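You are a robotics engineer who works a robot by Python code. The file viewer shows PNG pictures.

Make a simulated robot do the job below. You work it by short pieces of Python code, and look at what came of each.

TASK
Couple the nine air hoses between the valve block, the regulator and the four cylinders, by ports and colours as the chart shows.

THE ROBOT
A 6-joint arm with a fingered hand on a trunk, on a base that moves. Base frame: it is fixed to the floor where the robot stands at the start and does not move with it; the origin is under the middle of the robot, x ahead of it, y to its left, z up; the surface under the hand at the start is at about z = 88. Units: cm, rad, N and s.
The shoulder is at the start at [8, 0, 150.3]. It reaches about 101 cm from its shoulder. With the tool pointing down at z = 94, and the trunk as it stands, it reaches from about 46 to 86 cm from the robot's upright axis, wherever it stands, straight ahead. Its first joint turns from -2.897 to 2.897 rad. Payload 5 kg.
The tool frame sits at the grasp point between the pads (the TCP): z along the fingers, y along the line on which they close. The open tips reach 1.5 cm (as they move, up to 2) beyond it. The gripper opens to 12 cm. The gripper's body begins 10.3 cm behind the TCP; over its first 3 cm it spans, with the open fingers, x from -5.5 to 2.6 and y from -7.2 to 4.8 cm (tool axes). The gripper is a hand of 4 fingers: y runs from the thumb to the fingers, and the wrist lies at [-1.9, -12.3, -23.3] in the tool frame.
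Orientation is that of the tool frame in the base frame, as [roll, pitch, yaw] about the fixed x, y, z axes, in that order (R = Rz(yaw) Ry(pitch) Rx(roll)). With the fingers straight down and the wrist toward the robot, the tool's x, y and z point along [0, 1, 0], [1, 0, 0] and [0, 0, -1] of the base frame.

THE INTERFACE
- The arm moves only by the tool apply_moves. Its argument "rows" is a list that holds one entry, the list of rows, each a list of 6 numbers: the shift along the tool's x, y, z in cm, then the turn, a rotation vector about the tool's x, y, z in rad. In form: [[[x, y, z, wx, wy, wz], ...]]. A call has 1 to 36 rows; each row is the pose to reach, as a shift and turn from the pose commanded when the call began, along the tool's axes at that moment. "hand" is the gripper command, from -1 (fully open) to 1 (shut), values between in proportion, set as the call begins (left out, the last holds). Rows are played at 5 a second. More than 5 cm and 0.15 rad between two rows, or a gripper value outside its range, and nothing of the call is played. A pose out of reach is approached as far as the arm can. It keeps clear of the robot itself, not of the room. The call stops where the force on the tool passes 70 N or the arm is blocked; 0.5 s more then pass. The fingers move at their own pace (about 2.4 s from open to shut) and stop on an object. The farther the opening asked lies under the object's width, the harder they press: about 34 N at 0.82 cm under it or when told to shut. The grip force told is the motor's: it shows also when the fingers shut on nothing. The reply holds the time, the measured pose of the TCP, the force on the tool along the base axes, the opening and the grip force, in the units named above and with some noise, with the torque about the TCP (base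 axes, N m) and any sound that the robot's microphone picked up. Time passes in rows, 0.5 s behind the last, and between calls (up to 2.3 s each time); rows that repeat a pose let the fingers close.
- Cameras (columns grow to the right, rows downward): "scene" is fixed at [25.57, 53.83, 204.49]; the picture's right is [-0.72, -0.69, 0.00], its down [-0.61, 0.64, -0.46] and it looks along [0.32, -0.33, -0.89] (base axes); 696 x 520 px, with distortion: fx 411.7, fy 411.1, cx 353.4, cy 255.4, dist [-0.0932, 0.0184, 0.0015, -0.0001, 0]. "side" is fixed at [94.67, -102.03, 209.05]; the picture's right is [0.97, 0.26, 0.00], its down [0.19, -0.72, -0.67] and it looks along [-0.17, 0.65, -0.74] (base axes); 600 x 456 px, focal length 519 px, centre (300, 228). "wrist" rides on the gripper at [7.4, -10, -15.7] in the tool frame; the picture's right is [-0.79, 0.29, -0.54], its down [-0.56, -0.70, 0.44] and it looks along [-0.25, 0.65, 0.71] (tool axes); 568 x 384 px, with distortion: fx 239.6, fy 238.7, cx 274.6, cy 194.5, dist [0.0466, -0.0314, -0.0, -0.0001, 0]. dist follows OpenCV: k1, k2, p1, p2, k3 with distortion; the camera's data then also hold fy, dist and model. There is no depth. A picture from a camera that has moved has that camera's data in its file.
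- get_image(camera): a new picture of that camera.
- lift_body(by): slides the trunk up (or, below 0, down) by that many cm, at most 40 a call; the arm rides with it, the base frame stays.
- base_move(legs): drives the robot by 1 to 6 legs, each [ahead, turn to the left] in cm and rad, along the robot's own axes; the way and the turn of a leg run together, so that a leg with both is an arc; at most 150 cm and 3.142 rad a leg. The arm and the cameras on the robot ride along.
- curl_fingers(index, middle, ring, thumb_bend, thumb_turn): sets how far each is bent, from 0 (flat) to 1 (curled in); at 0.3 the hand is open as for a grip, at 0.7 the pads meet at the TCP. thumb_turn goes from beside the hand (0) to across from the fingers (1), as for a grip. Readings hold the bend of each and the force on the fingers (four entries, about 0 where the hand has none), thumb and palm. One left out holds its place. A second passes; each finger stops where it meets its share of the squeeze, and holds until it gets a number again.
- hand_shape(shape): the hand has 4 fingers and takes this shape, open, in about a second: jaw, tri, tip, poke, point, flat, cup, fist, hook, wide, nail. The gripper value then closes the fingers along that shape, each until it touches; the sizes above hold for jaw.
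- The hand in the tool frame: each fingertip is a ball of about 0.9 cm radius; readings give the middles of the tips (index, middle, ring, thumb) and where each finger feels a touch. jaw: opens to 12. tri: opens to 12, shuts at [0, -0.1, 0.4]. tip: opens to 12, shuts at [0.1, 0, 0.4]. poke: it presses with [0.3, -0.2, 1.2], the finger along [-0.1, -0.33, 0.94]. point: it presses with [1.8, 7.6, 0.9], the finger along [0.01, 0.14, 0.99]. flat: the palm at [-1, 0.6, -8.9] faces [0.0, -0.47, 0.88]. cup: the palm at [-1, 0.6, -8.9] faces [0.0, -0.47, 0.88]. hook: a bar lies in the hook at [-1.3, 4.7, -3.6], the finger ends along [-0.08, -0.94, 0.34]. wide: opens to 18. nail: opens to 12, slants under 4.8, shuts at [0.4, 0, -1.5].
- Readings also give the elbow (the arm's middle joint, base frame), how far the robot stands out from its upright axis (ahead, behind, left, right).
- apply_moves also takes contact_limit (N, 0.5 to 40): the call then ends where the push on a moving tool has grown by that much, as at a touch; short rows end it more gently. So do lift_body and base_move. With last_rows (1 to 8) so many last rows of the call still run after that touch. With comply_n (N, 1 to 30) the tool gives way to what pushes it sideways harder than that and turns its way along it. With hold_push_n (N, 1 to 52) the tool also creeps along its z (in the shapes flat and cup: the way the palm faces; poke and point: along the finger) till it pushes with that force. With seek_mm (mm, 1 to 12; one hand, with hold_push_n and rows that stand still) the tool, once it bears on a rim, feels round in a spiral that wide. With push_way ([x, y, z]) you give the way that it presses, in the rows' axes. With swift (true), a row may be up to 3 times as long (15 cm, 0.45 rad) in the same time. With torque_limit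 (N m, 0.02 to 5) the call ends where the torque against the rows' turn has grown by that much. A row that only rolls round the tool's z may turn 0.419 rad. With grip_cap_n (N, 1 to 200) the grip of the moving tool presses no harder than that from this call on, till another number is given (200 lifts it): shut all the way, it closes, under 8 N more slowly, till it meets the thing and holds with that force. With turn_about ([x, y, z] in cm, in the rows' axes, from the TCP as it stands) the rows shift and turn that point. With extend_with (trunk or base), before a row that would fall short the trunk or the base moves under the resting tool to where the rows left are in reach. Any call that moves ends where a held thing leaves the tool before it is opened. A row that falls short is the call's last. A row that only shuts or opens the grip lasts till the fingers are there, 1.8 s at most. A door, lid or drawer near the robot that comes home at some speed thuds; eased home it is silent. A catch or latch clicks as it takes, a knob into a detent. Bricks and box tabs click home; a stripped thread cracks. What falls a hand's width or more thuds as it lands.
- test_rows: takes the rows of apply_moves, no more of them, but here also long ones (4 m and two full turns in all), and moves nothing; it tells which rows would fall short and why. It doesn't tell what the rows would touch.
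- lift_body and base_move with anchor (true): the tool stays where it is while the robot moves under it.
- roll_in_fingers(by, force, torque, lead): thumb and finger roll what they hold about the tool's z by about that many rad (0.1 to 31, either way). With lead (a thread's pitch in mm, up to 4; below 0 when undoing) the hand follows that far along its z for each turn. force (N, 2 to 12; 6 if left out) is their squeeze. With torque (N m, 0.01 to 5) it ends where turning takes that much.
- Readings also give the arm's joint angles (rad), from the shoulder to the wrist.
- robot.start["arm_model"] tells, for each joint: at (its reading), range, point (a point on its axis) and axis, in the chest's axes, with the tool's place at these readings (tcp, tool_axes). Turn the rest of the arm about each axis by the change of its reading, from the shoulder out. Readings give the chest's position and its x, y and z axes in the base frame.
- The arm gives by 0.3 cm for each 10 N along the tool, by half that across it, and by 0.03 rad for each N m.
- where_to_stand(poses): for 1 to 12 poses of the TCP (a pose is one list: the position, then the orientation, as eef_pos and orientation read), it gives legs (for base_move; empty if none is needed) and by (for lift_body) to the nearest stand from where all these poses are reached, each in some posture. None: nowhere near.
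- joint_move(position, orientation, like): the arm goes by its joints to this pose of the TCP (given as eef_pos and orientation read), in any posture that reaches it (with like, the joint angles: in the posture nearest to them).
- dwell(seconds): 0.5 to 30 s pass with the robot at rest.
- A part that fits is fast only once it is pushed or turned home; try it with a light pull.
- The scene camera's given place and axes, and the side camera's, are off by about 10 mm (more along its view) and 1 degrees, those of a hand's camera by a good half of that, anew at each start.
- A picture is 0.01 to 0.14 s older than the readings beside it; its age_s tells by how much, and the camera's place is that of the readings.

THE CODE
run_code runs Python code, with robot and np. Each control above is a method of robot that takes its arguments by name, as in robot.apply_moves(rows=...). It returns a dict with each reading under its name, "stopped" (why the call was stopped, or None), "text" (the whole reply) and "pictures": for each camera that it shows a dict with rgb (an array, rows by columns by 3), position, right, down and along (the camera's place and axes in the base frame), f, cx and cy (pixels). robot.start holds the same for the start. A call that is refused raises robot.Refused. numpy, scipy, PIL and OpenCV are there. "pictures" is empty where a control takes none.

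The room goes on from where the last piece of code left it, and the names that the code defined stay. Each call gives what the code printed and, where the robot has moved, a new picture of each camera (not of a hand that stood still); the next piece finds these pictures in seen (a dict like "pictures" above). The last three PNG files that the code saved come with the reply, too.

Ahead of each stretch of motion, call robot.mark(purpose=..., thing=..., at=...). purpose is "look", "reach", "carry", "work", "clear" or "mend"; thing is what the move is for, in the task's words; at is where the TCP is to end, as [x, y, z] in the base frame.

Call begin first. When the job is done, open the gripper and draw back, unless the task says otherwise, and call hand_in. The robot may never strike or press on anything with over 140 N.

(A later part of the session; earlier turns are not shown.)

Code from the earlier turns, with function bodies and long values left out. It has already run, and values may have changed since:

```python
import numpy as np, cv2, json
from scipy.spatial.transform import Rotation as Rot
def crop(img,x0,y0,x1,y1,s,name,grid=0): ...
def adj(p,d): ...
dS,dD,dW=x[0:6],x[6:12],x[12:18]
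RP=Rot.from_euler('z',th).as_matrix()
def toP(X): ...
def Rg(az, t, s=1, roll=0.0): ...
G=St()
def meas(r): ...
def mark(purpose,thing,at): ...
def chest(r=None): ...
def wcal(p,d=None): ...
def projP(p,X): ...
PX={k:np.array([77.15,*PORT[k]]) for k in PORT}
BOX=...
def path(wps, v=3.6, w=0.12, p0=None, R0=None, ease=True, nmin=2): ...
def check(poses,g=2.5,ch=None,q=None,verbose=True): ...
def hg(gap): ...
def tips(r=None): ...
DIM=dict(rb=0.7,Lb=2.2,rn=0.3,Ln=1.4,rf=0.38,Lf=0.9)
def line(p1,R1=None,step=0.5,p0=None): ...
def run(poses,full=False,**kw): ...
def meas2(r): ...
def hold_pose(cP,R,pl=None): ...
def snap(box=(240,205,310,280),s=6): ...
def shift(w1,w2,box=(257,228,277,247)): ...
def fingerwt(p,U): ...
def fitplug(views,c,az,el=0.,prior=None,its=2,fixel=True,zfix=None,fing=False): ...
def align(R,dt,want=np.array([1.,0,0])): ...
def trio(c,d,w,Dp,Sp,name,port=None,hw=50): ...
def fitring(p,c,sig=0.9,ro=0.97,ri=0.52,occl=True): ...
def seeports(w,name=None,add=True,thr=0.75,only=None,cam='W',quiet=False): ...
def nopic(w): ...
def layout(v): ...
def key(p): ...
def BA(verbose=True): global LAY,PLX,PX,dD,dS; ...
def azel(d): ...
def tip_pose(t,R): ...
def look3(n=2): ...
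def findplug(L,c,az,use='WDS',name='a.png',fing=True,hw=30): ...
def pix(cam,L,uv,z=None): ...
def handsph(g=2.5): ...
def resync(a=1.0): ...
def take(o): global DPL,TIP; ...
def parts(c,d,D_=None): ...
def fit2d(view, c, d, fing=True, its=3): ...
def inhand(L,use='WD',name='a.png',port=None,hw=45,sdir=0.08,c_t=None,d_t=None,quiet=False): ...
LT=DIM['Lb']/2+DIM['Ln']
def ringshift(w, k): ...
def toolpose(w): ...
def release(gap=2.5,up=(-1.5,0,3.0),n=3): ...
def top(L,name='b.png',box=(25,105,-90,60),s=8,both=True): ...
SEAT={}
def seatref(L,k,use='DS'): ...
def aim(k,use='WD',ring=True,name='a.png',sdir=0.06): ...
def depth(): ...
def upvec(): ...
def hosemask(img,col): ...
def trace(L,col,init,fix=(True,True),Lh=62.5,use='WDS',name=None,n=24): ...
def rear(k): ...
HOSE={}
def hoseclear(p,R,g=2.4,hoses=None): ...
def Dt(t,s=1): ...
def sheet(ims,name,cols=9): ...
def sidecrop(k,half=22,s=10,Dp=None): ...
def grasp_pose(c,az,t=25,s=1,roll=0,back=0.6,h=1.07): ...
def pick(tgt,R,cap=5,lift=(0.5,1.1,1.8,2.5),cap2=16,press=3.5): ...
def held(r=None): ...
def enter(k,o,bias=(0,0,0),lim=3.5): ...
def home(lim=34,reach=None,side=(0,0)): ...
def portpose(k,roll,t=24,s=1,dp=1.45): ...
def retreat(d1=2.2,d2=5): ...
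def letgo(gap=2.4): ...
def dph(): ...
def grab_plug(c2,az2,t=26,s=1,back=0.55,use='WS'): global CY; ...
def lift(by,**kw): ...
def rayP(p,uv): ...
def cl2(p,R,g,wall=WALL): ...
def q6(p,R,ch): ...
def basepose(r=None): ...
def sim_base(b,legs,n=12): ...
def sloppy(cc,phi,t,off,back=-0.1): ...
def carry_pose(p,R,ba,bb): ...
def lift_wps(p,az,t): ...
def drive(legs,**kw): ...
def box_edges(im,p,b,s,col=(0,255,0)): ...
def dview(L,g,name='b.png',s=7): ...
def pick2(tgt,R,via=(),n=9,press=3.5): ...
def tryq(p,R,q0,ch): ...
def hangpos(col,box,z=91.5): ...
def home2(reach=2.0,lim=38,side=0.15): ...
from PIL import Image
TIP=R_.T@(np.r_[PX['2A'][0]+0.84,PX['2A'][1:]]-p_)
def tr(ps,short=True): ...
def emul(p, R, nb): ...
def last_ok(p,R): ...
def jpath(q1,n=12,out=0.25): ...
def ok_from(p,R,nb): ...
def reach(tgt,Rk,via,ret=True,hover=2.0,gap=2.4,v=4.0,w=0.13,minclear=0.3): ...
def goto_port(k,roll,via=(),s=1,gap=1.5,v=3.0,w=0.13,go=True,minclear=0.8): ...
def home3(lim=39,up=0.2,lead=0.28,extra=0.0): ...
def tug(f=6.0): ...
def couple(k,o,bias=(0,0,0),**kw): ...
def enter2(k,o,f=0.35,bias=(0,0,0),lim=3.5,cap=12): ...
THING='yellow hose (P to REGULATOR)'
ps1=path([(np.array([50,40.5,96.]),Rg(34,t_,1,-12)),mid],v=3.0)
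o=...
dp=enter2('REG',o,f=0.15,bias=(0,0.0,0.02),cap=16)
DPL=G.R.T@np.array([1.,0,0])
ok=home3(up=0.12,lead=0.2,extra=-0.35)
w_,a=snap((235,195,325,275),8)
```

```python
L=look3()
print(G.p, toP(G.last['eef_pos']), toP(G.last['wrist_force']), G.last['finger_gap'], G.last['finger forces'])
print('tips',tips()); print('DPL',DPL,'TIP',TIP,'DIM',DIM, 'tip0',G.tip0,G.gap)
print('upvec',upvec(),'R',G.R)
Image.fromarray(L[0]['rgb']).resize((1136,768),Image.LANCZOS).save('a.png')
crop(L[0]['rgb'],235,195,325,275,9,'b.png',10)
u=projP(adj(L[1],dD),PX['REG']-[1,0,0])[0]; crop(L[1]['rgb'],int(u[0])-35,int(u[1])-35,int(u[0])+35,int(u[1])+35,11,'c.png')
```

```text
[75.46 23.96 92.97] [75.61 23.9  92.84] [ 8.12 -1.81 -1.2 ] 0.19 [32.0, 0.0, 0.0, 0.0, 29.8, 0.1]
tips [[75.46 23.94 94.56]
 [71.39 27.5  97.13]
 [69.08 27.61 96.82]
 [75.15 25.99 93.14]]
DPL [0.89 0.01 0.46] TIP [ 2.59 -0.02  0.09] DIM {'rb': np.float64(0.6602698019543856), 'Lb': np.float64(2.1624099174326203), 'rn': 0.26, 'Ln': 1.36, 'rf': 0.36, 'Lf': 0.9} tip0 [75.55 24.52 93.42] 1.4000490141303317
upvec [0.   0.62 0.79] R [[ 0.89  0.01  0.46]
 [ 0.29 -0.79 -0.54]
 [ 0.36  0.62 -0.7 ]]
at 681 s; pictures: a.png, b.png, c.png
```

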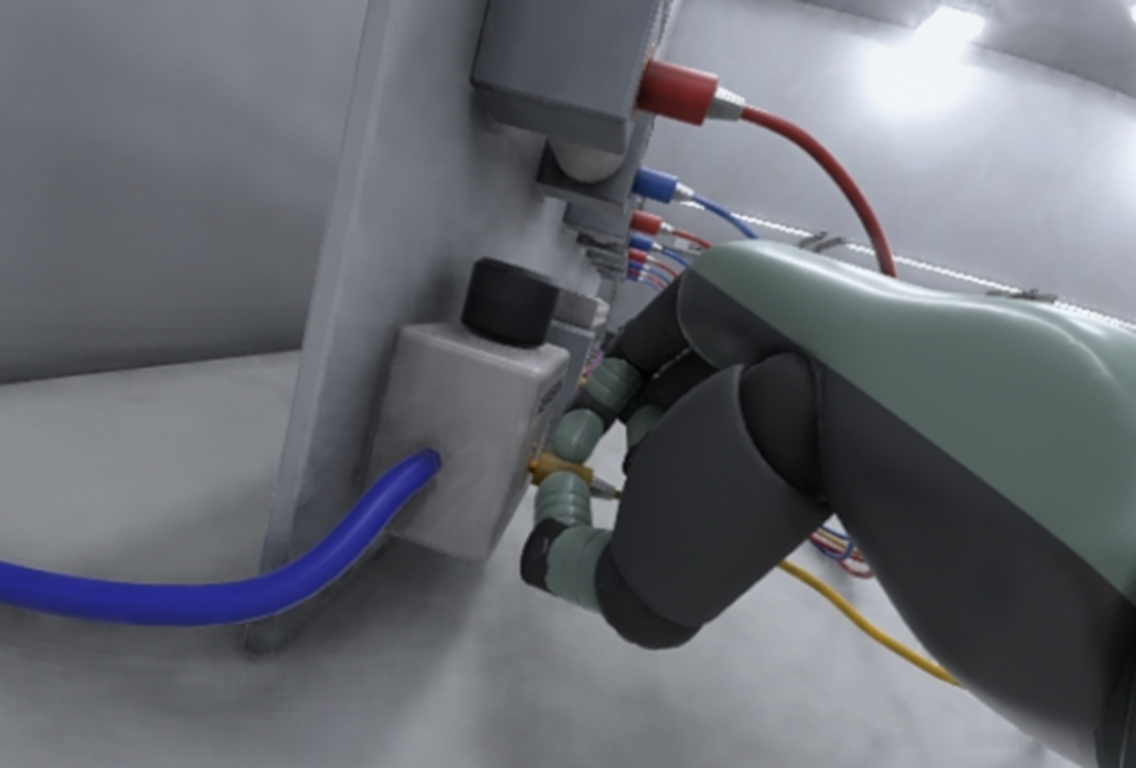

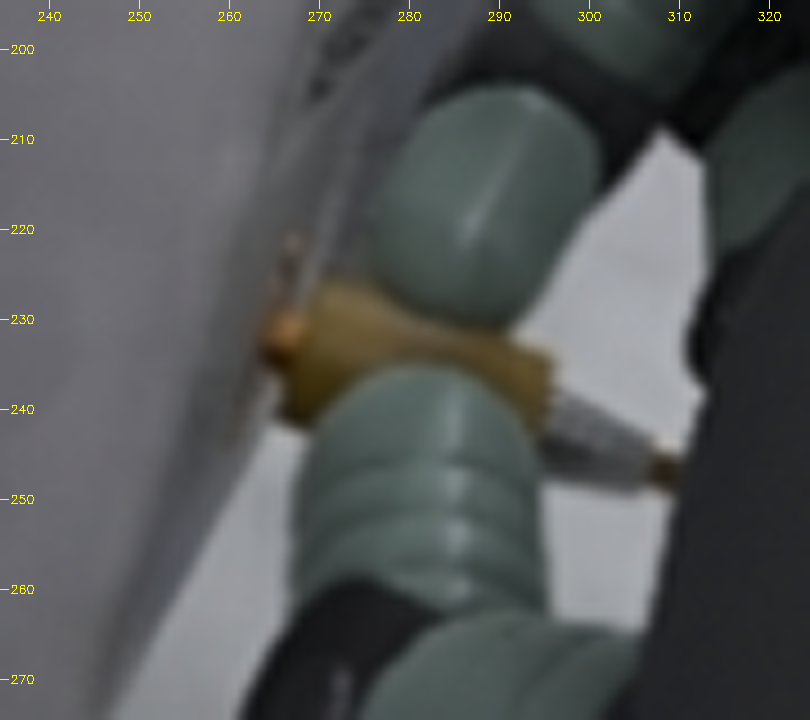

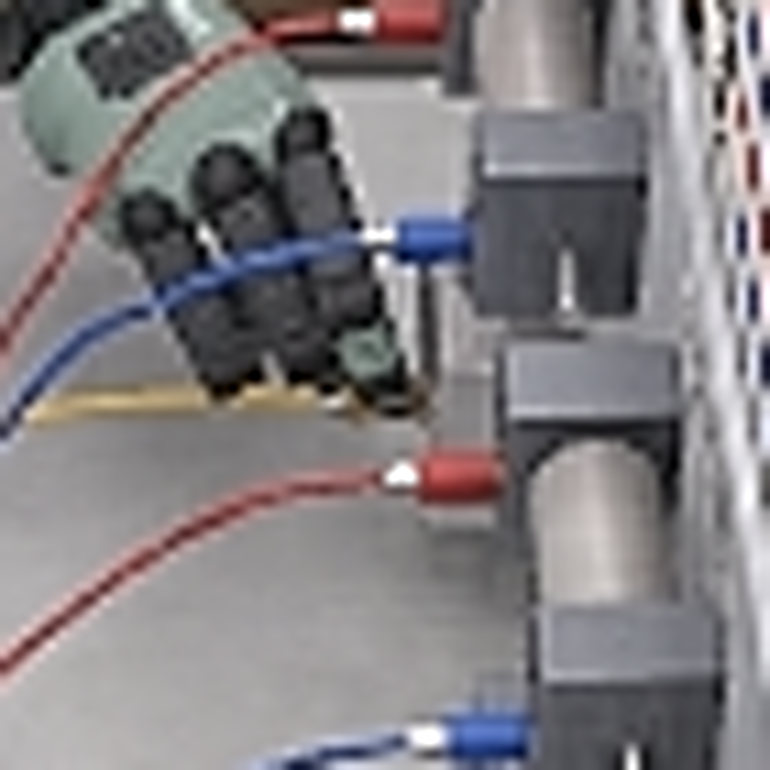

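```python
pt=np.array([0.38,-0.12,-1.42])
tgt=np.array([74.85,PX['REG'][1],PX['REG'][2]])-G.R@pt
print(tgt, G.p)
mark('mend',THING,tgt)
p0=G.p+[0.2,0,0]
ps=[(p0,G.R)]*2+[(p0+(tgt-p0)*s,G.R) for s in (0.3,0.7,1,1)]
r=run(ps,hand=hg(1.9))
print(tips(), r['finger_gap'], r['finger forces'], toP(r['wrist_force']))
w,_=snap((235,195,325,275),9); Image.open('tmp.png').save('a.png')
sidecrop('REG',30,12); Image.open('tmp.png').save('b.png')
```

```text
[75.17 23.59 92.52] [75.46 23.96 92.97]
t 682.4 stop None P [75.18 23.65 92.5 ] dp [ 0.01  0.05 -0.02] dR [ 0.  0. -0.] F [-0.1 -0.1  0. ] gap 2.1 gf 0.0 q [-1.428, 0.665, 0.0, 0.937, -1.381, -1.707, 1.939]
   > joints allow a turn about the tool's z of: [0.698, -4.712]
[[74.93 23.08 94.78]
 [71.55 26.74 95.86]
 [69.21 26.89 95.48]
 [74.63 26.2  92.53]] 2.1 [0.1, 0.0, 0.0, 0.0, 0.1, 0.0] [-0.12 -0.07  0.  ]
at 682 s; pictures: scene, wrist, side, a.png, tmp.png, b.png
```

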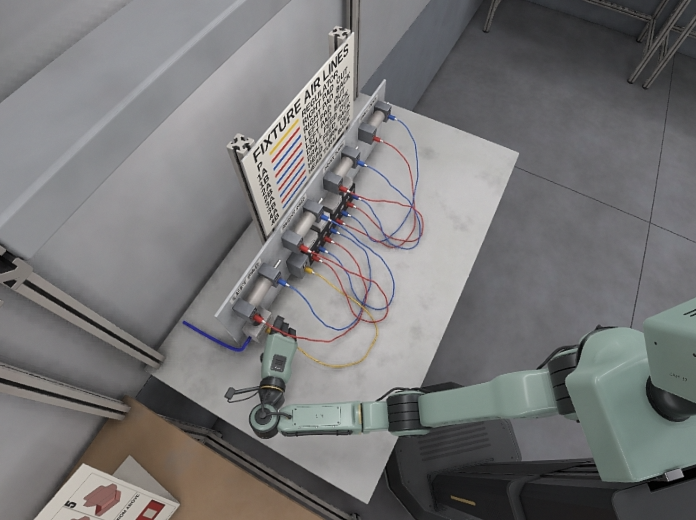

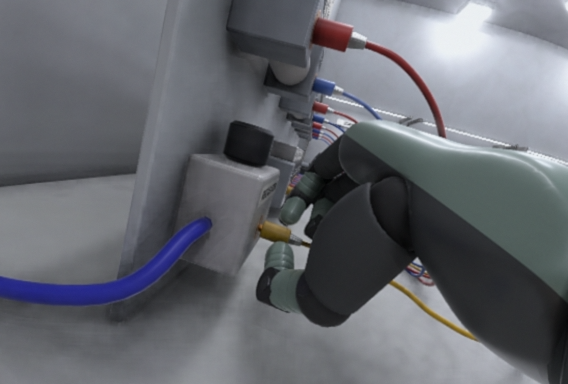

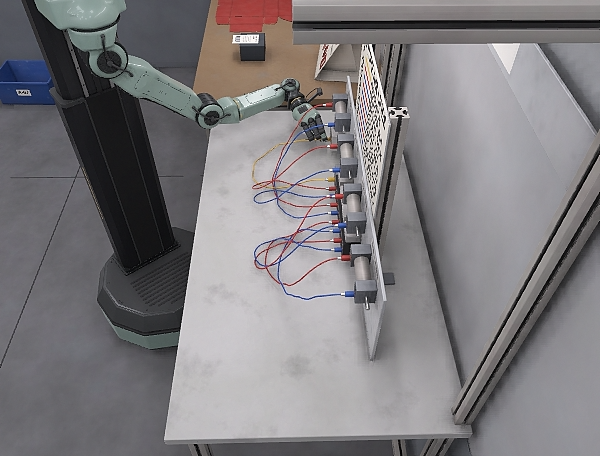

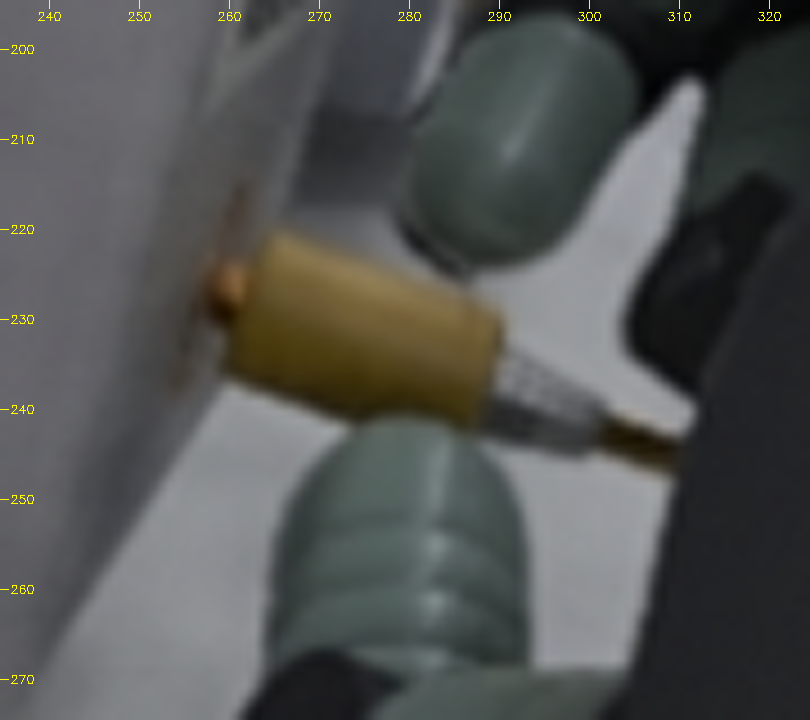

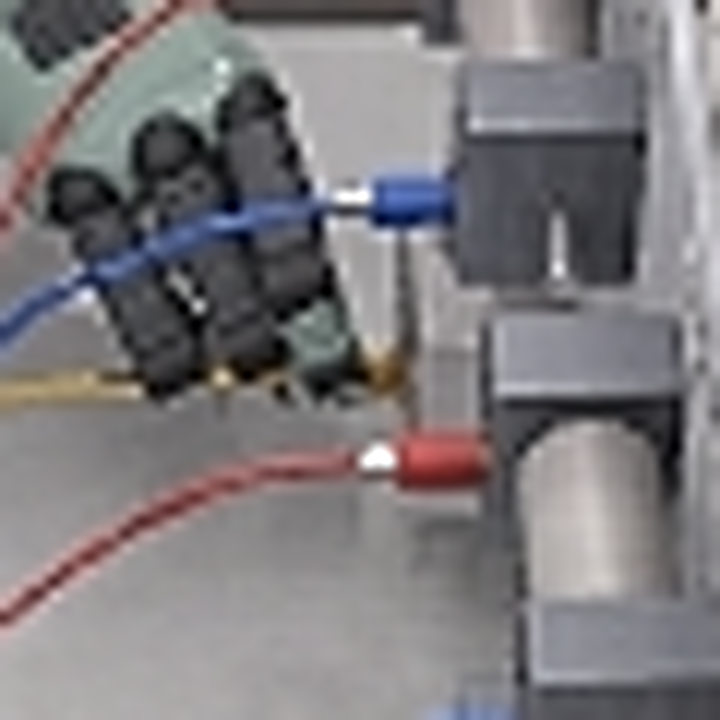

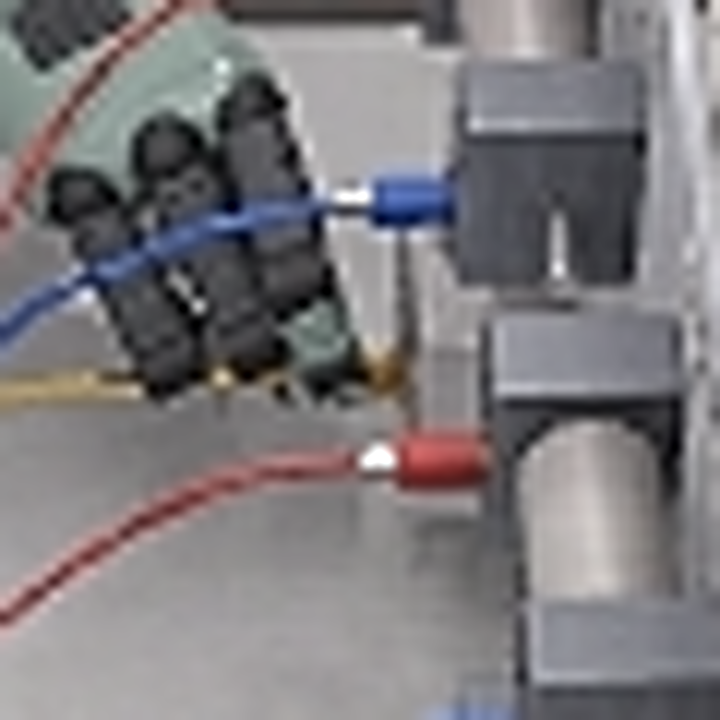

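```python
L=look3()
seatref(L,'REG','W')
print({k:v for k,v in SEAT.items()})
W=wcal(L[0])
T=tips()
pts=np.array([T[0],T[3],(T[0]+T[3])/2,PX['REG'],PX['REG']-[0.35,0,0],PX['REG']-[2.5,0,0]])
print(projP(W,pts))
print(toP(W['position']) if 'position' in W else W.keys())
```

```text
REG W [-0.3   0.01 -0.07] | 
{'DFo': {'W': array([0.29, 0.09, 0.09]), 'D': array([ 0.01, -0.03, -0.02]), 'S': array([0.11, 0.03, 0.02])}, '3A': {'D': array([-0.04,  0.03,  0.03])}, '2B': {'D': array([-0.01, -0.01, -0.01])}, '3B': {'D': array([ 0.06, -0.04, -0.03])}, '4A': {'D': array([ 0.12, -0.03, -0.01])}, '4B': {'D': array([ 0.02, -0.05, -0.04])}, '2A': {'D': array([ 0.03, -0.04, -0.03])}, 'RPb': {'D': array([ 0.06, -0.01,  0.  ])}, 'HTo': {'D': array([-0.  , -0.05, -0.06])}, 'HTb': {'D': array([-0.1 , -0.1 , -0.11])}, 'P': {'D': array([ 0.03, -0.01, -0.01])}, '1A': {'D': array([ 0.02, -0.06, -0.06])}, 'RPo': {'D': array([-0.03,  0.01,  0.01])}, 'LPb': {'D': array([ 0.01, -0.05, -0.06])}, 'LPo': {'D': array([-0.03,  0.02,  0.03])}, 'REG': {'W': array([-0.3 ,  0.01, -0.07])}}
[[289.5  215.82]
 [280.16 256.58]
 [285.17 234.72]
 [257.15 225.87]
 [261.34 227.29]
 [287.42 236.14]]
[74.63 42.38 99.98]
at 682 s; pictures: none, as the robot has not moved
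```

```python
mark('work',THING,G.p+[0.5,0,0])
r=run([(G.p+[0.06,0,0],G.R),(G.p+[0.1,0,0],G.R)]+[(G.p+[0.1,0,0],G.R)]*2,hand=1.0,grip_cap_n=25)
print(tips(), r['finger_gap'], r['finger forces'], toP(r['wrist_force']))
w,_=snap((235,195,325,275),9); Image.open('tmp.png').save('a.png')
```

```text
t 684.2 stop None P [75.2  23.68 92.48] dp [-0.07  0.09 -0.04] dR [ 0. -0. -0.] F [-0.2 -0.7  0.8] gap 0.72 gf 24.7 q [-1.428, 0.667, 0.0, 0.932, -1.381, -1.707, 1.941]
   > mean force: [0.24, -0.84, 0.32]
   > touch: [[0.51, 0.65, -1.45], -, -, [0.2, -0.78, -1.68]]
   > joints allow a turn about the tool's z of: [0.698, -4.712]
[[75.   23.85 94.32]
 [71.06 27.37 96.54]
 [68.87 27.35 96.14]
 [74.56 25.84 92.9 ]] 0.72 [24.0, 0.0, 0.1, 0.1, 23.1, 0.0] [-0.2  -0.67  0.8 ]
at 684 s; pictures: scene, wrist, side, tmp.png, a.png
```

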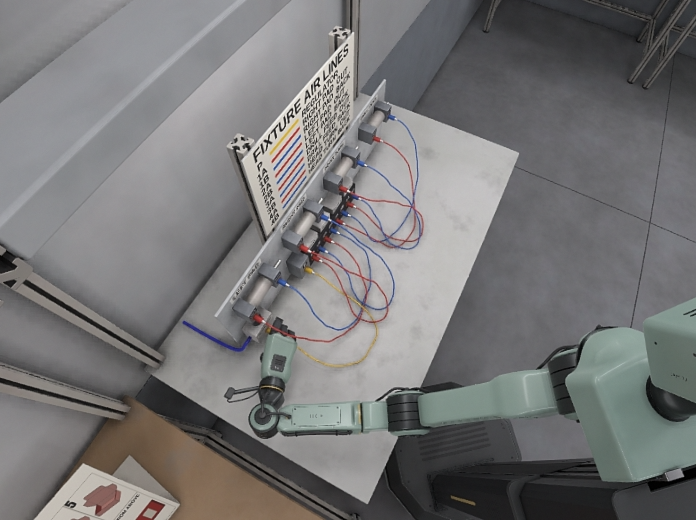

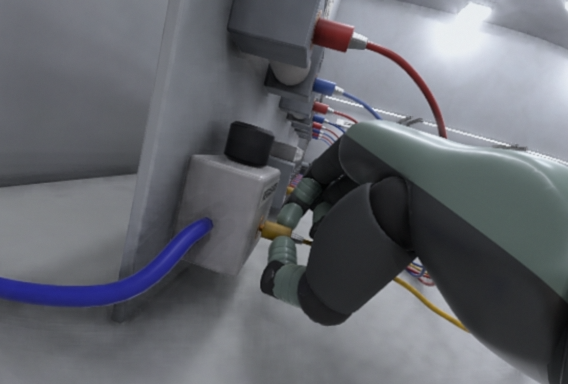

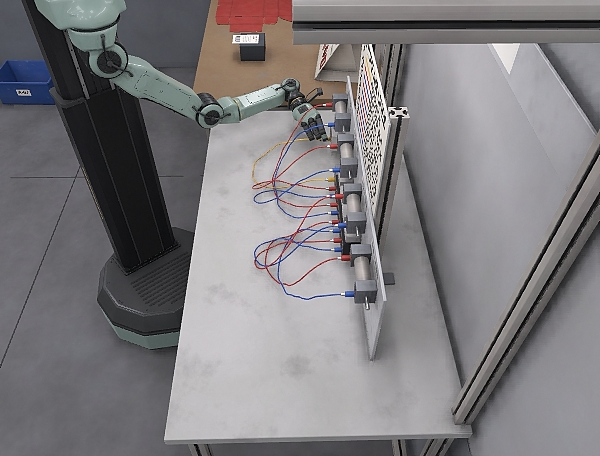

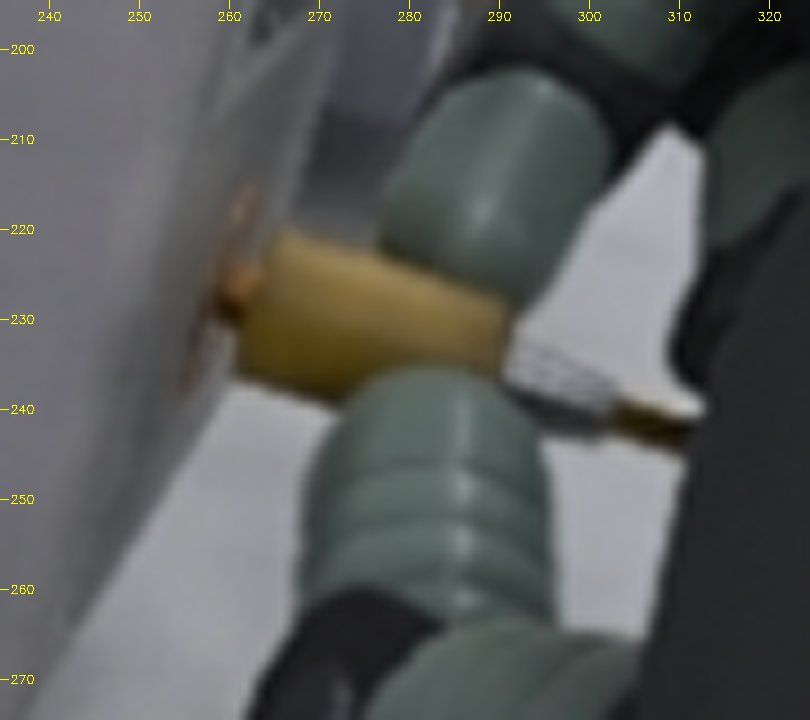

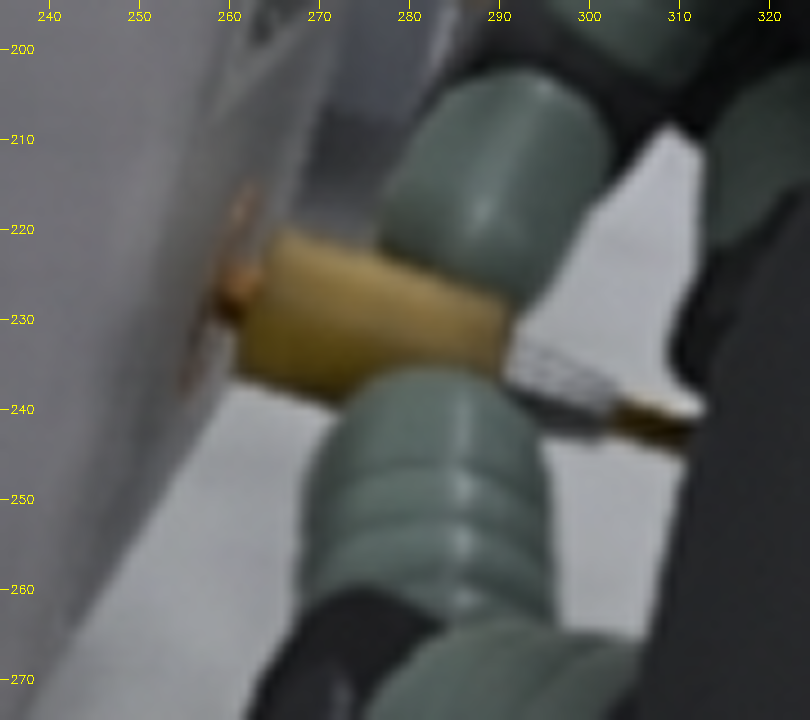

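```python
t=toP(G.last['eef_pos'])+RP.T@Rot.from_euler('xyz',G.last['orientation']).as_matrix()@TIP
G.tip0=t.copy(); G.gap=-1.0; depth()
s=home3(lim=38,up=0.05,lead=0.25)
print(s, tips()[[0,3]])
w,_=snap((235,195,325,275),9); Image.open('tmp.png').save('a.png')
```

```text
depth 1.0
   depth 1.0
t 686.8 stop None P [76.19 23.76 92.5 ] dp [-1.33 -0.06  0.09] dR [-0.   -0.01 -0.01] F [-35.2  -2.5   2.2] gap 0.82 gf 33.6 q [-1.419, 0.723, 0.0, 0.817, -1.377, -1.693, 2.005]
   > touch: [[0.48, 0.6, -1.27], -, -, [-0.23, -0.8, -1.79]]
   > joints allow a turn about the tool's z of: [0.349, -4.189]
   depth 1.98
   finger forces [36.6, 0.1, 0.0, 0.0, 33.2, 0.0] [0.46, 1.25, -1.4] [-0.19, -1.33, -1.88] side up,y 0.2 3.0
False [[75.94 23.68 94.41]
 [75.15 25.79 92.92]]
at 687 s; pictures: scene, wrist, side, tmp.png, a.png
```

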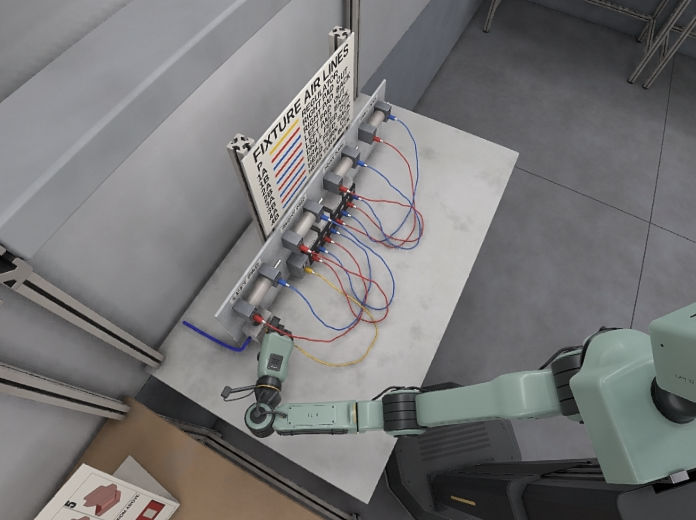

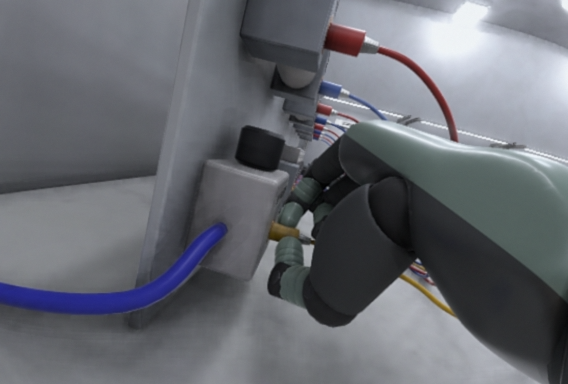

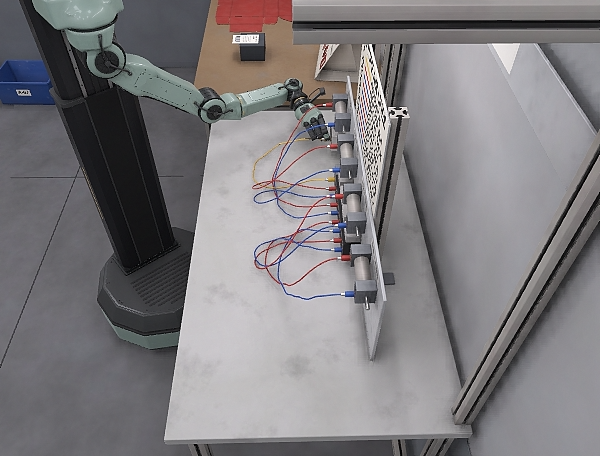

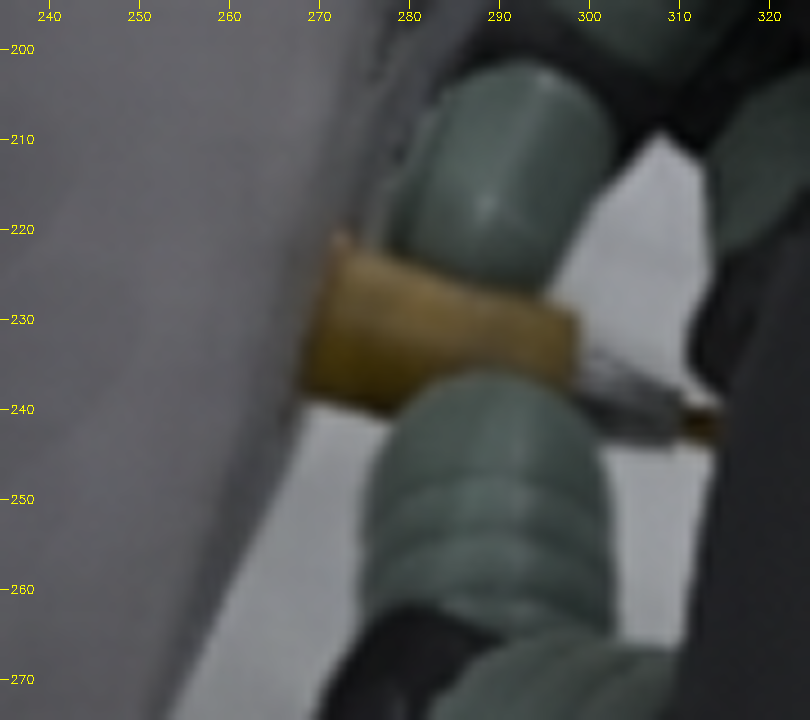

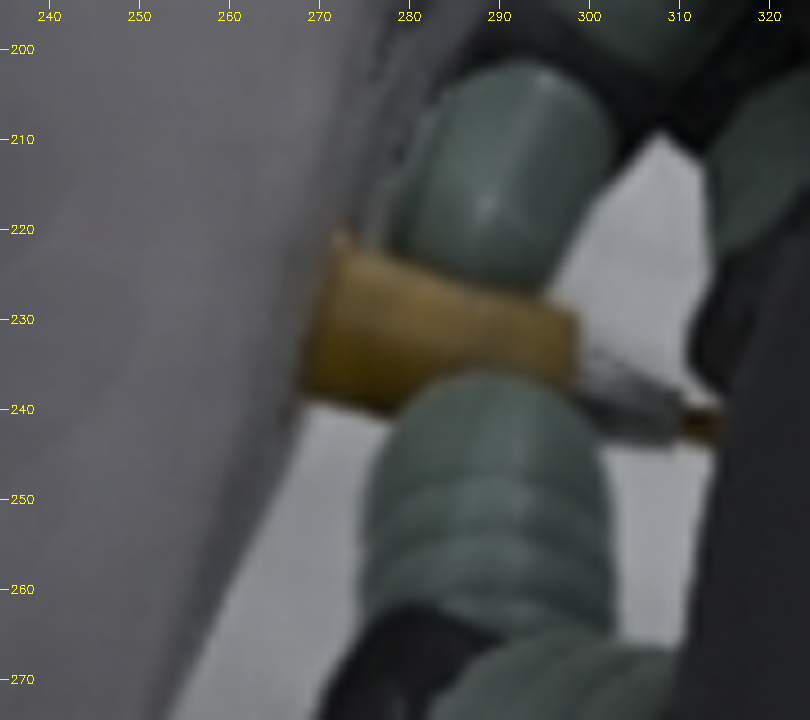

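```python
print(G.last['text'][-700:])
F=toP(G.last['wrist_force']); 
mark('work',THING,G.p+[-1.9,0,0])
f=tug(0.0); print(f, tips()[[0,3]], G.last['finger forces'], G.last['finger_gap'])
w,_=snap((235,195,325,275),9); Image.open('tmp.png').save('a.png')
seatref((w,None,None),'REG','W') if False else None
v=(wcal(w),0.9,4); c=PX['REG']-[DIM['Lb']/2+0.1,0,0]; D0_=dict(DIM); DIM['Ln']=0.2; ck,dk=fit2d(v,c,np.array([1.,0,0])); DIM.update(D0_); print(ck-c,dk)
```

```text
13]
finger_gap: 0.82
finger_force: 33.6
shape: nail
bend: [0.75, 1.0, 1.0, 0.48, 1.0]
finger forces: [36.6, 0.1, 0.0, 0.0, 33.2, 0.0]
fingertips: [[0.46, 1.25, -1.4], [-1.08, -0.27, -6.97], [-3.35, -0.46, -7.72], [-0.19, -1.33, -1.88]]
touch: [[0.48, 0.6, -1.27], -, -, [-0.23, -0.8, -1.79]]
joint angles: [-1.419, 0.723, 0.0, 0.817, -1.377, -1.693, 2.005]
elbow: [24.77, 37.69, 104.81]
joints allow a turn about the tool's z of: [0.349, -4.189]
trunk travel left (down, up): [-61.0, 23.0]
robot x, y, heading: [-2.27, 20.78, -0.611]
stands out: [44.5, 29.6, 72.5, 33.8]
chest position: [-2.82, 20.55, 133.06]
chest axes: [[0.8185, -0.5745, 0.0027], [0.5744, 0.8185, 0.0038], [-0.0044, -0.0016, 1.0]]
t 687.6 stop None P [75.72 23.76 92.38] dp [ 0.16 -0.01 -0.08] dR [ 0.01 -0.    0.  ] F [ 7.4 -0.1  2.3] gap 0.68 gf 33.8 q [-1.426, 0.682, 0.0, 0.904, -1.379, -1.702, 1.958]
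   > touch: [[0.51, 0.65, -1.39], -, -, [0.0, -0.66, -1.69]]
   > joints allow a turn about the tool's z of: [0.524, -4.538]
   depth 1.52
7.37524817418531 [[75.49 23.66 94.3 ]
 [75.01 25.79 92.83]] [32.3, 0.0, 0.0, 0.0, 30.2, 0.0] 0.68
[ 0.08 -0.01  0.05] [ 1.   -0.01  0.02]
at 688 s; pictures: scene, wrist, side, tmp.png, a.png
```

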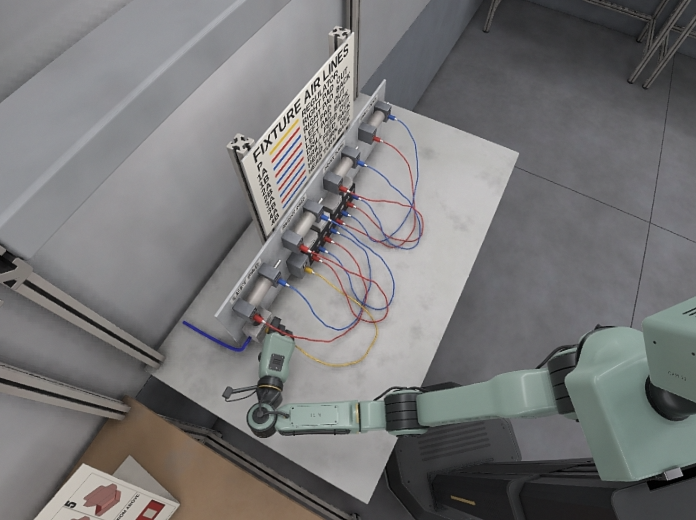

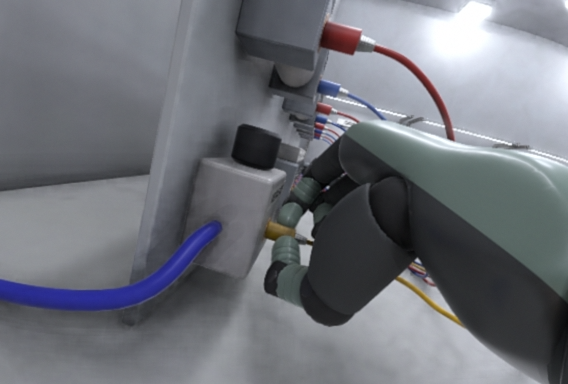

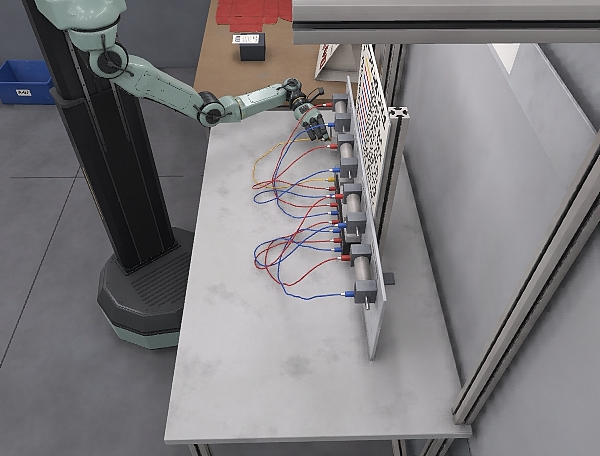

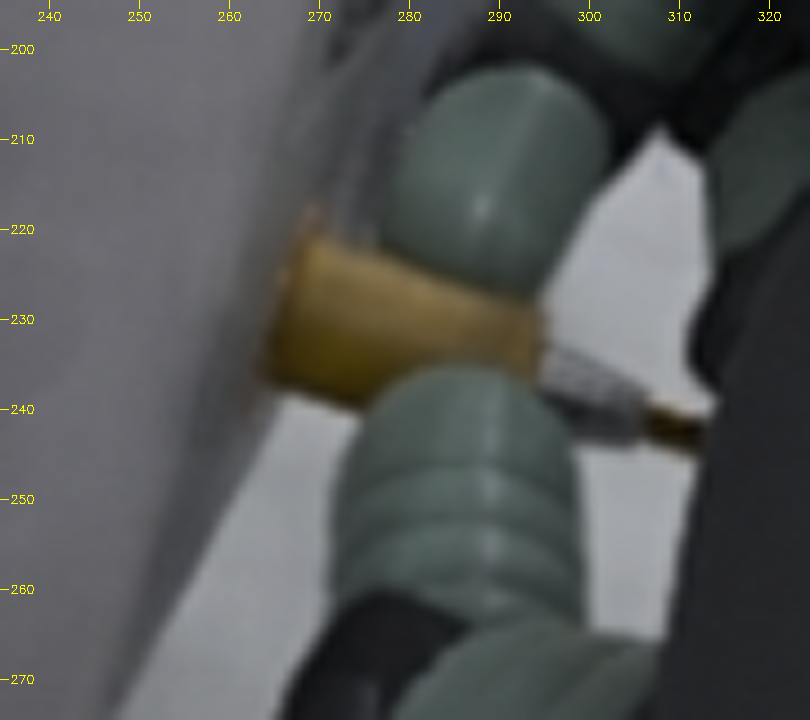

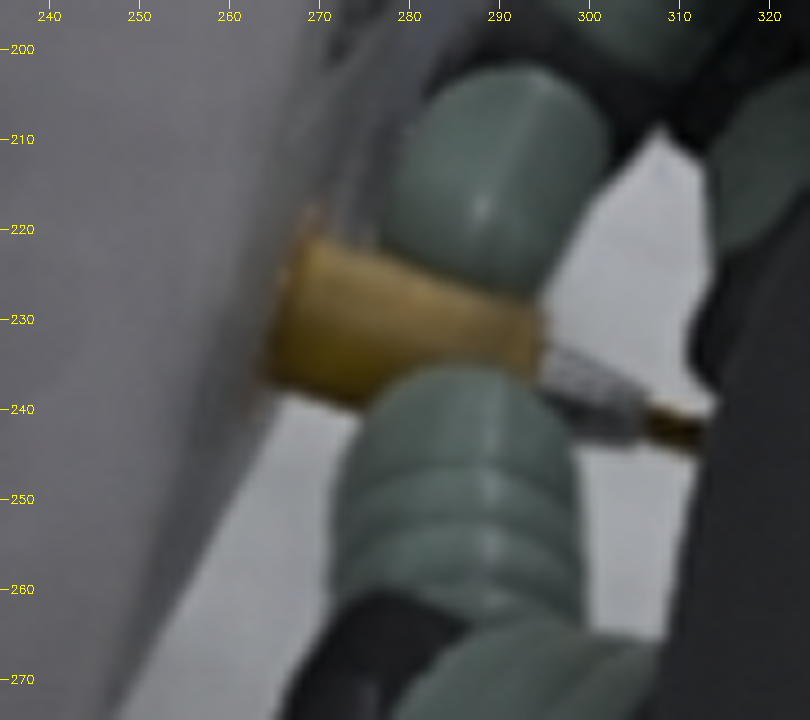

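```python
for e in G.log[-9:]:
    d=e[2]; t=d['text']; s=[l for l in t.split('\n') if 'snap' in l or 'sound' in l.lower() or 'heard' in l]
    print(d.get('time'),toP(d['eef_pos']),toP(d['wrist_force']),d['finger_gap'],d['stopped'],s)
print(HOSE.keys()); print(HOSE['R3'])
```

```text
None [73.2  23.81 92.55] [ 0.69  0.21 -0.5 ] 0.54 None []
None [74.95 23.83 92.7 ] [ 0.7  -1.15  0.9 ] 0.51 stopped in row 10: the force on the tool changed by as much as was asked; the commanded pose now lies on the row's line, as far along as the tool got []
None [75.38 23.91 92.84] [-4.82 -0.75 -0.5 ] 0.36 None []
None [76.31 24.02 92.87] [-33.25  -3.28  -0.2 ] 0.32 None ['heard: snap']
None [75.61 23.9  92.84] [ 8.12 -1.81 -1.2 ] 0.19 None []
None [75.18 23.65 92.5 ] [-0.12 -0.07  0.  ] 2.1 None []
None [75.2  23.68 92.48] [-0.2  -0.67  0.8 ] 0.72 None []
None [76.19 23.76 92.5 ] [-35.2   -2.49   2.2 ] 0.82 None []
None [75.72 23.76 92.38] [ 7.38 -0.13  2.3 ] 0.68 None []
dict_keys(['R3', 'B2'])
[[ 74.   25.6 107.3]
 [ 70.   25.2 105.3]
 [ 66.7  24.3 101.9]
 [ 63.1  22.1  97.8]
 [ 60.2  19.7  93.3]
 [ 57.   13.   89.3]]
at 688 s; pictures: none, as the robot has not moved
```

```python
pm,Rm=meas(G.last); u=upvec()
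p0=pm.copy()
def plan(end,Re):
    wps=[(p0+u*1.4+[-0.7,0,0],G.R),(p0+[-2.5,4.5,2.4],G.R),(p0+[-6.5,9.5,5.5],None),(np.array(end,float),Re)]
    return path(wps,v=3.0,p0=p0)
for end,Re in [((60,36,108),Rg(10,27,1,-25)),((60,38,106),Rg(20,27,1,-25)),((62,36,110),G.R),((58,36,112),Rg(10,27,1,-20))]:
    ps=plan(end,Re); print(end); check(ps,2.4); print(tr(ps)[:300]); print([hoseclear(p,R,2.4)[0][:3] for p,R in ps[:9]])
print(BOX)
```

```text
(60, 36, 108)
rows 12 ikerr 0.35 clear (1.2, 'iDIP', 'reg', 0) maxdq 0.12 qmin [-1.73  0.56  0.9  -1.42 -2.01  1.38] qmax [-1.43  0.69  1.75 -1.37 -1.7   1.96]
every row is in reach
[(1.1, 'R3', 'edge1'), (2.1, 'R3', 'edge1'), (2.5, 'R3', 'rPIP'), (3.1, 'R3', 'iPIP'), (3.9, 'R3', 'iPIP'), (4.9, 'R3', 'iPIP'), (5.9, 'R3', 'iDIP'), (7.2, 'R3', 'iDIP'), (8.8, 'R3', 'iDIP')]
(60, 38, 106)
rows 11 ikerr 0.02 clear (1.2, 'iDIP', 'reg', 0) maxdq 0.13 qmin [-1.76  0.49  0.9  -1.39 -1.91  1.36] qmax [-1.43  0.69  1.82 -1.33 -1.7   1.96]
every row is in reach
[(1.1, 'R3', 'edge1'), (2.3, 'R3', 'edge1'), (2.6, 'R3', 'rPIP'), (3.1, 'R3', 'iPIP'), (4.0, 'R3', 'iPIP'), (5.5, 'R3', 'iPIP'), (7.0, 'R3', 'iDIP'), (8.7, 'R3', 'iDIP'), (10.7, 'R3', 'iDIP')]
(62, 36, 110)
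rows 12 ikerr 1.1 clear (1.2, 'iDIP', 'reg', 0) maxdq 0.08 qmin [-1.72  0.66  0.9  -1.63 -2.01  1.43] qmax [-1.43  0.69  1.44 -1.38 -1.7   1.96]
would fall short: row 11, 12 (row 11: joint 5 at its end (1 is at the shoulder); short by 2.1 cm and 0.017 rad; the last pose is in reach with the trunk moved by -10.0 cm; with extend_with the robot looks for a place from which the rows are in reach)
[(1.1, 'R3', 'edge1'), (2.2, 'R3', 'edge1'), (2.6, 'R3', 'rPIP'), (3.2, 'R3', 'iPIP'), (4.3, 'R3', 'iPIP'), (5.5, 'R3', 'iDIP'), (6.5, 'R3', 'iDIP'), (7.9, 'R3', 'iDIP'), (9.7, 'R3', 'iDIP')]
(58, 36, 112)
rows 13 ikerr 3.3 clear (1.2, 'iDIP', 'reg', 0) maxdq 0.13 qmin [-1.74  0.58  0.9  -1.44 -2.01  1.26] qmax [-1.43  0.69  1.86 -1.36 -1.7   1.96]
would fall short: row 11, 12, 13 (row 11: joint 5 at its end (1 is at the shoulder); short by 3.0 cm and 0.035 rad; the last pose is in reach with the trunk moved by 15.0 cm; with extend_with the robot looks for a place from which the rows are in reach)
[(1.1, 'R3', 'edge1'), (2.2, 'R3', 'edge1'), (2.6, 'R3', 'rPIP'), (3.2, 'R3', 'iPIP'), (4.1, 'R3', 'iPIP'), (5.1, 'R3', 'iPIP'), (6.0, 'R3', 'iDIP'), (7.5, 'R3', 'iDIP'), (9.3, 'R3', 'iDIP')]
{'table': (32.4, 103.4, -79.5, 50, 84, 88.07), 'panel': (82.2, 83, -60.6, 31, 88, 114.8), 'chart': (82.3, 87, -37.6, 9, 88, 146), 'valve': (77.08, 82.3, -29.5, 5.5, 90.8, 98.0), 'reg': (77.15, 82.3, 20, 28.5, 90, 101), 'wall': (104.8, 110, -400, 200, 0, 250), 'postR': (100.1, 104, -77.7, -73.5, 88, 190), 'postL': (100, 104, 44, 48.5, 88, 220), 'supply': (81, 104, 28, 34.5, 88, 94.5), 'cylLP': (77.5, 82.3, np.float64(9.516857915203094), np.float64(25.481267928219985), 107.2, 111.6), 'cylRP': (77.5, 82.3, np.float64(-12.936391574627184), np.float64(3.0280184383897115), 107.2, 111.6), 'cylHT': (77.5, 82.3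, np.float64(-35.38964106445745), np.float64(-19.425231051440562), 107.2, 111.6), 'cylDF': (77.5, 82.3, np.float64(-57.84289055428773), np.float64(-41.87848054127084), 107.2, 111.6), 'capLPo': (77.08, 82.3, np.float64(23.931267928219984), np.float64(27.031267928219986), 105.7, 110.75), 'capLPb': (77.08, 82.3, np.float64(12.766857915203092), np.float64(15.866857915203093), 105.7, 110.75), 'capRPo': (77.08, 82.3, np.float64(1.4780184383897115), np.float64(4.578018438389711), 105.7, 110.75), 'capRPb': (77.08, 82.3, np.float64(-9.686391574627184), np.float64(-6.586391574627183), 105.7, 110.75), 'capHTo': (77.08, 82.3, np.float64(-20.975231051440563), np.float64(-17.87523105144056), 105.7, 110.75), 'capHTb': (77.08, 82.3, np.float64(-32.13964106445745), np.float64(-29.039641064457452), 105.7, 110.75), 'capDFo': (77.08, 82.3, np.float64(-43.42848054127084), np.float64(-40.32848054127084), 105.7, 110.75), 'capDFb': (77.08, 82.3, np.float64(-54.59289055428773), np.float64(-51.49289055428773), 105.7, 110.75), 'valves': (77.6, 82.3, -29, 0, 98, 101), 'beam': (59, 104, -78, -73, 183, 189)}
at 688 s; pictures: scene, wrist, side
```

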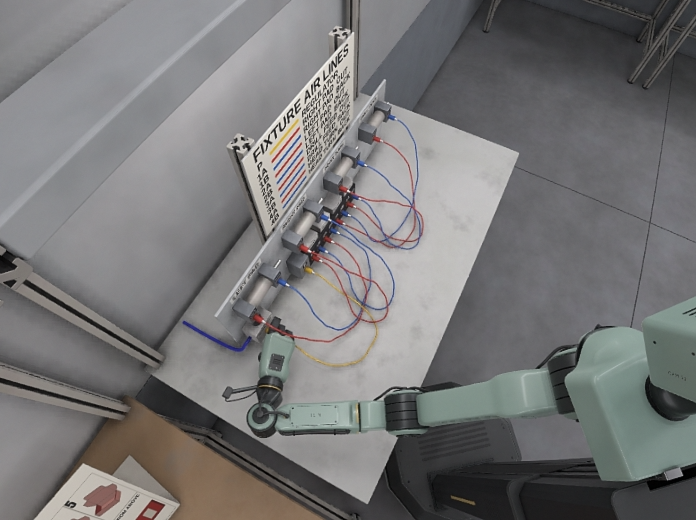

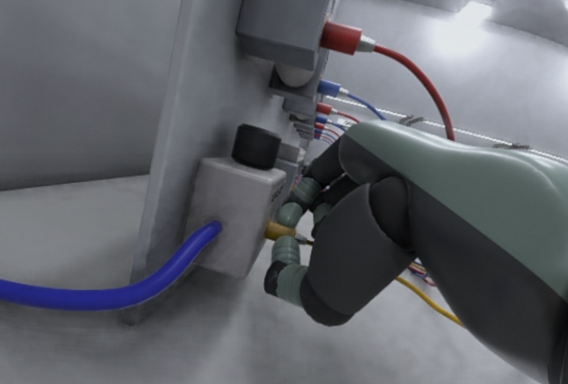

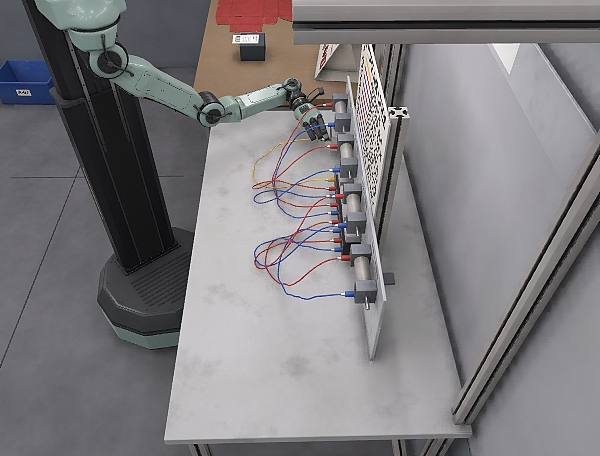

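```python
r=letgo(2.4); resync(1.0)
w,_=snap((235,195,325,275),9); Image.open('tmp.png').save('a.png')
v=(wcal(w),0.9,4); c=PX['REG']-[DIM['Lb']/2+0.1,0,0]; D0_=dict(DIM); DIM['Ln']=0.2; ck,dk=fit2d(v,c,np.array([1.,0,0])); DIM.update(D0_); print(ck-c,dk)
print(r['finger forces'])
```

```text
t 688.7 stop None P [75.81 23.87 92.37] dp [ 0.    0.1  -0.09] dR [0. 0. 0.] F [-0.1 -0.4  0.2] gap 2.54 gf 0.1 q [-1.426, 0.689, 0.0, 0.888, -1.377, -1.7, 1.962]
   > mean force: [0.77, 0.01, 1.47]
   > joints allow a turn about the tool's z of: [0.524, -4.538]
[ 0.06  0.01 -0.03] [ 1. -0.  0.]
[0.1, 0.1, 0.0, 0.0, 0.1, 0.0]
at 689 s; pictures: scene, wrist, side, tmp.png, a.png
```

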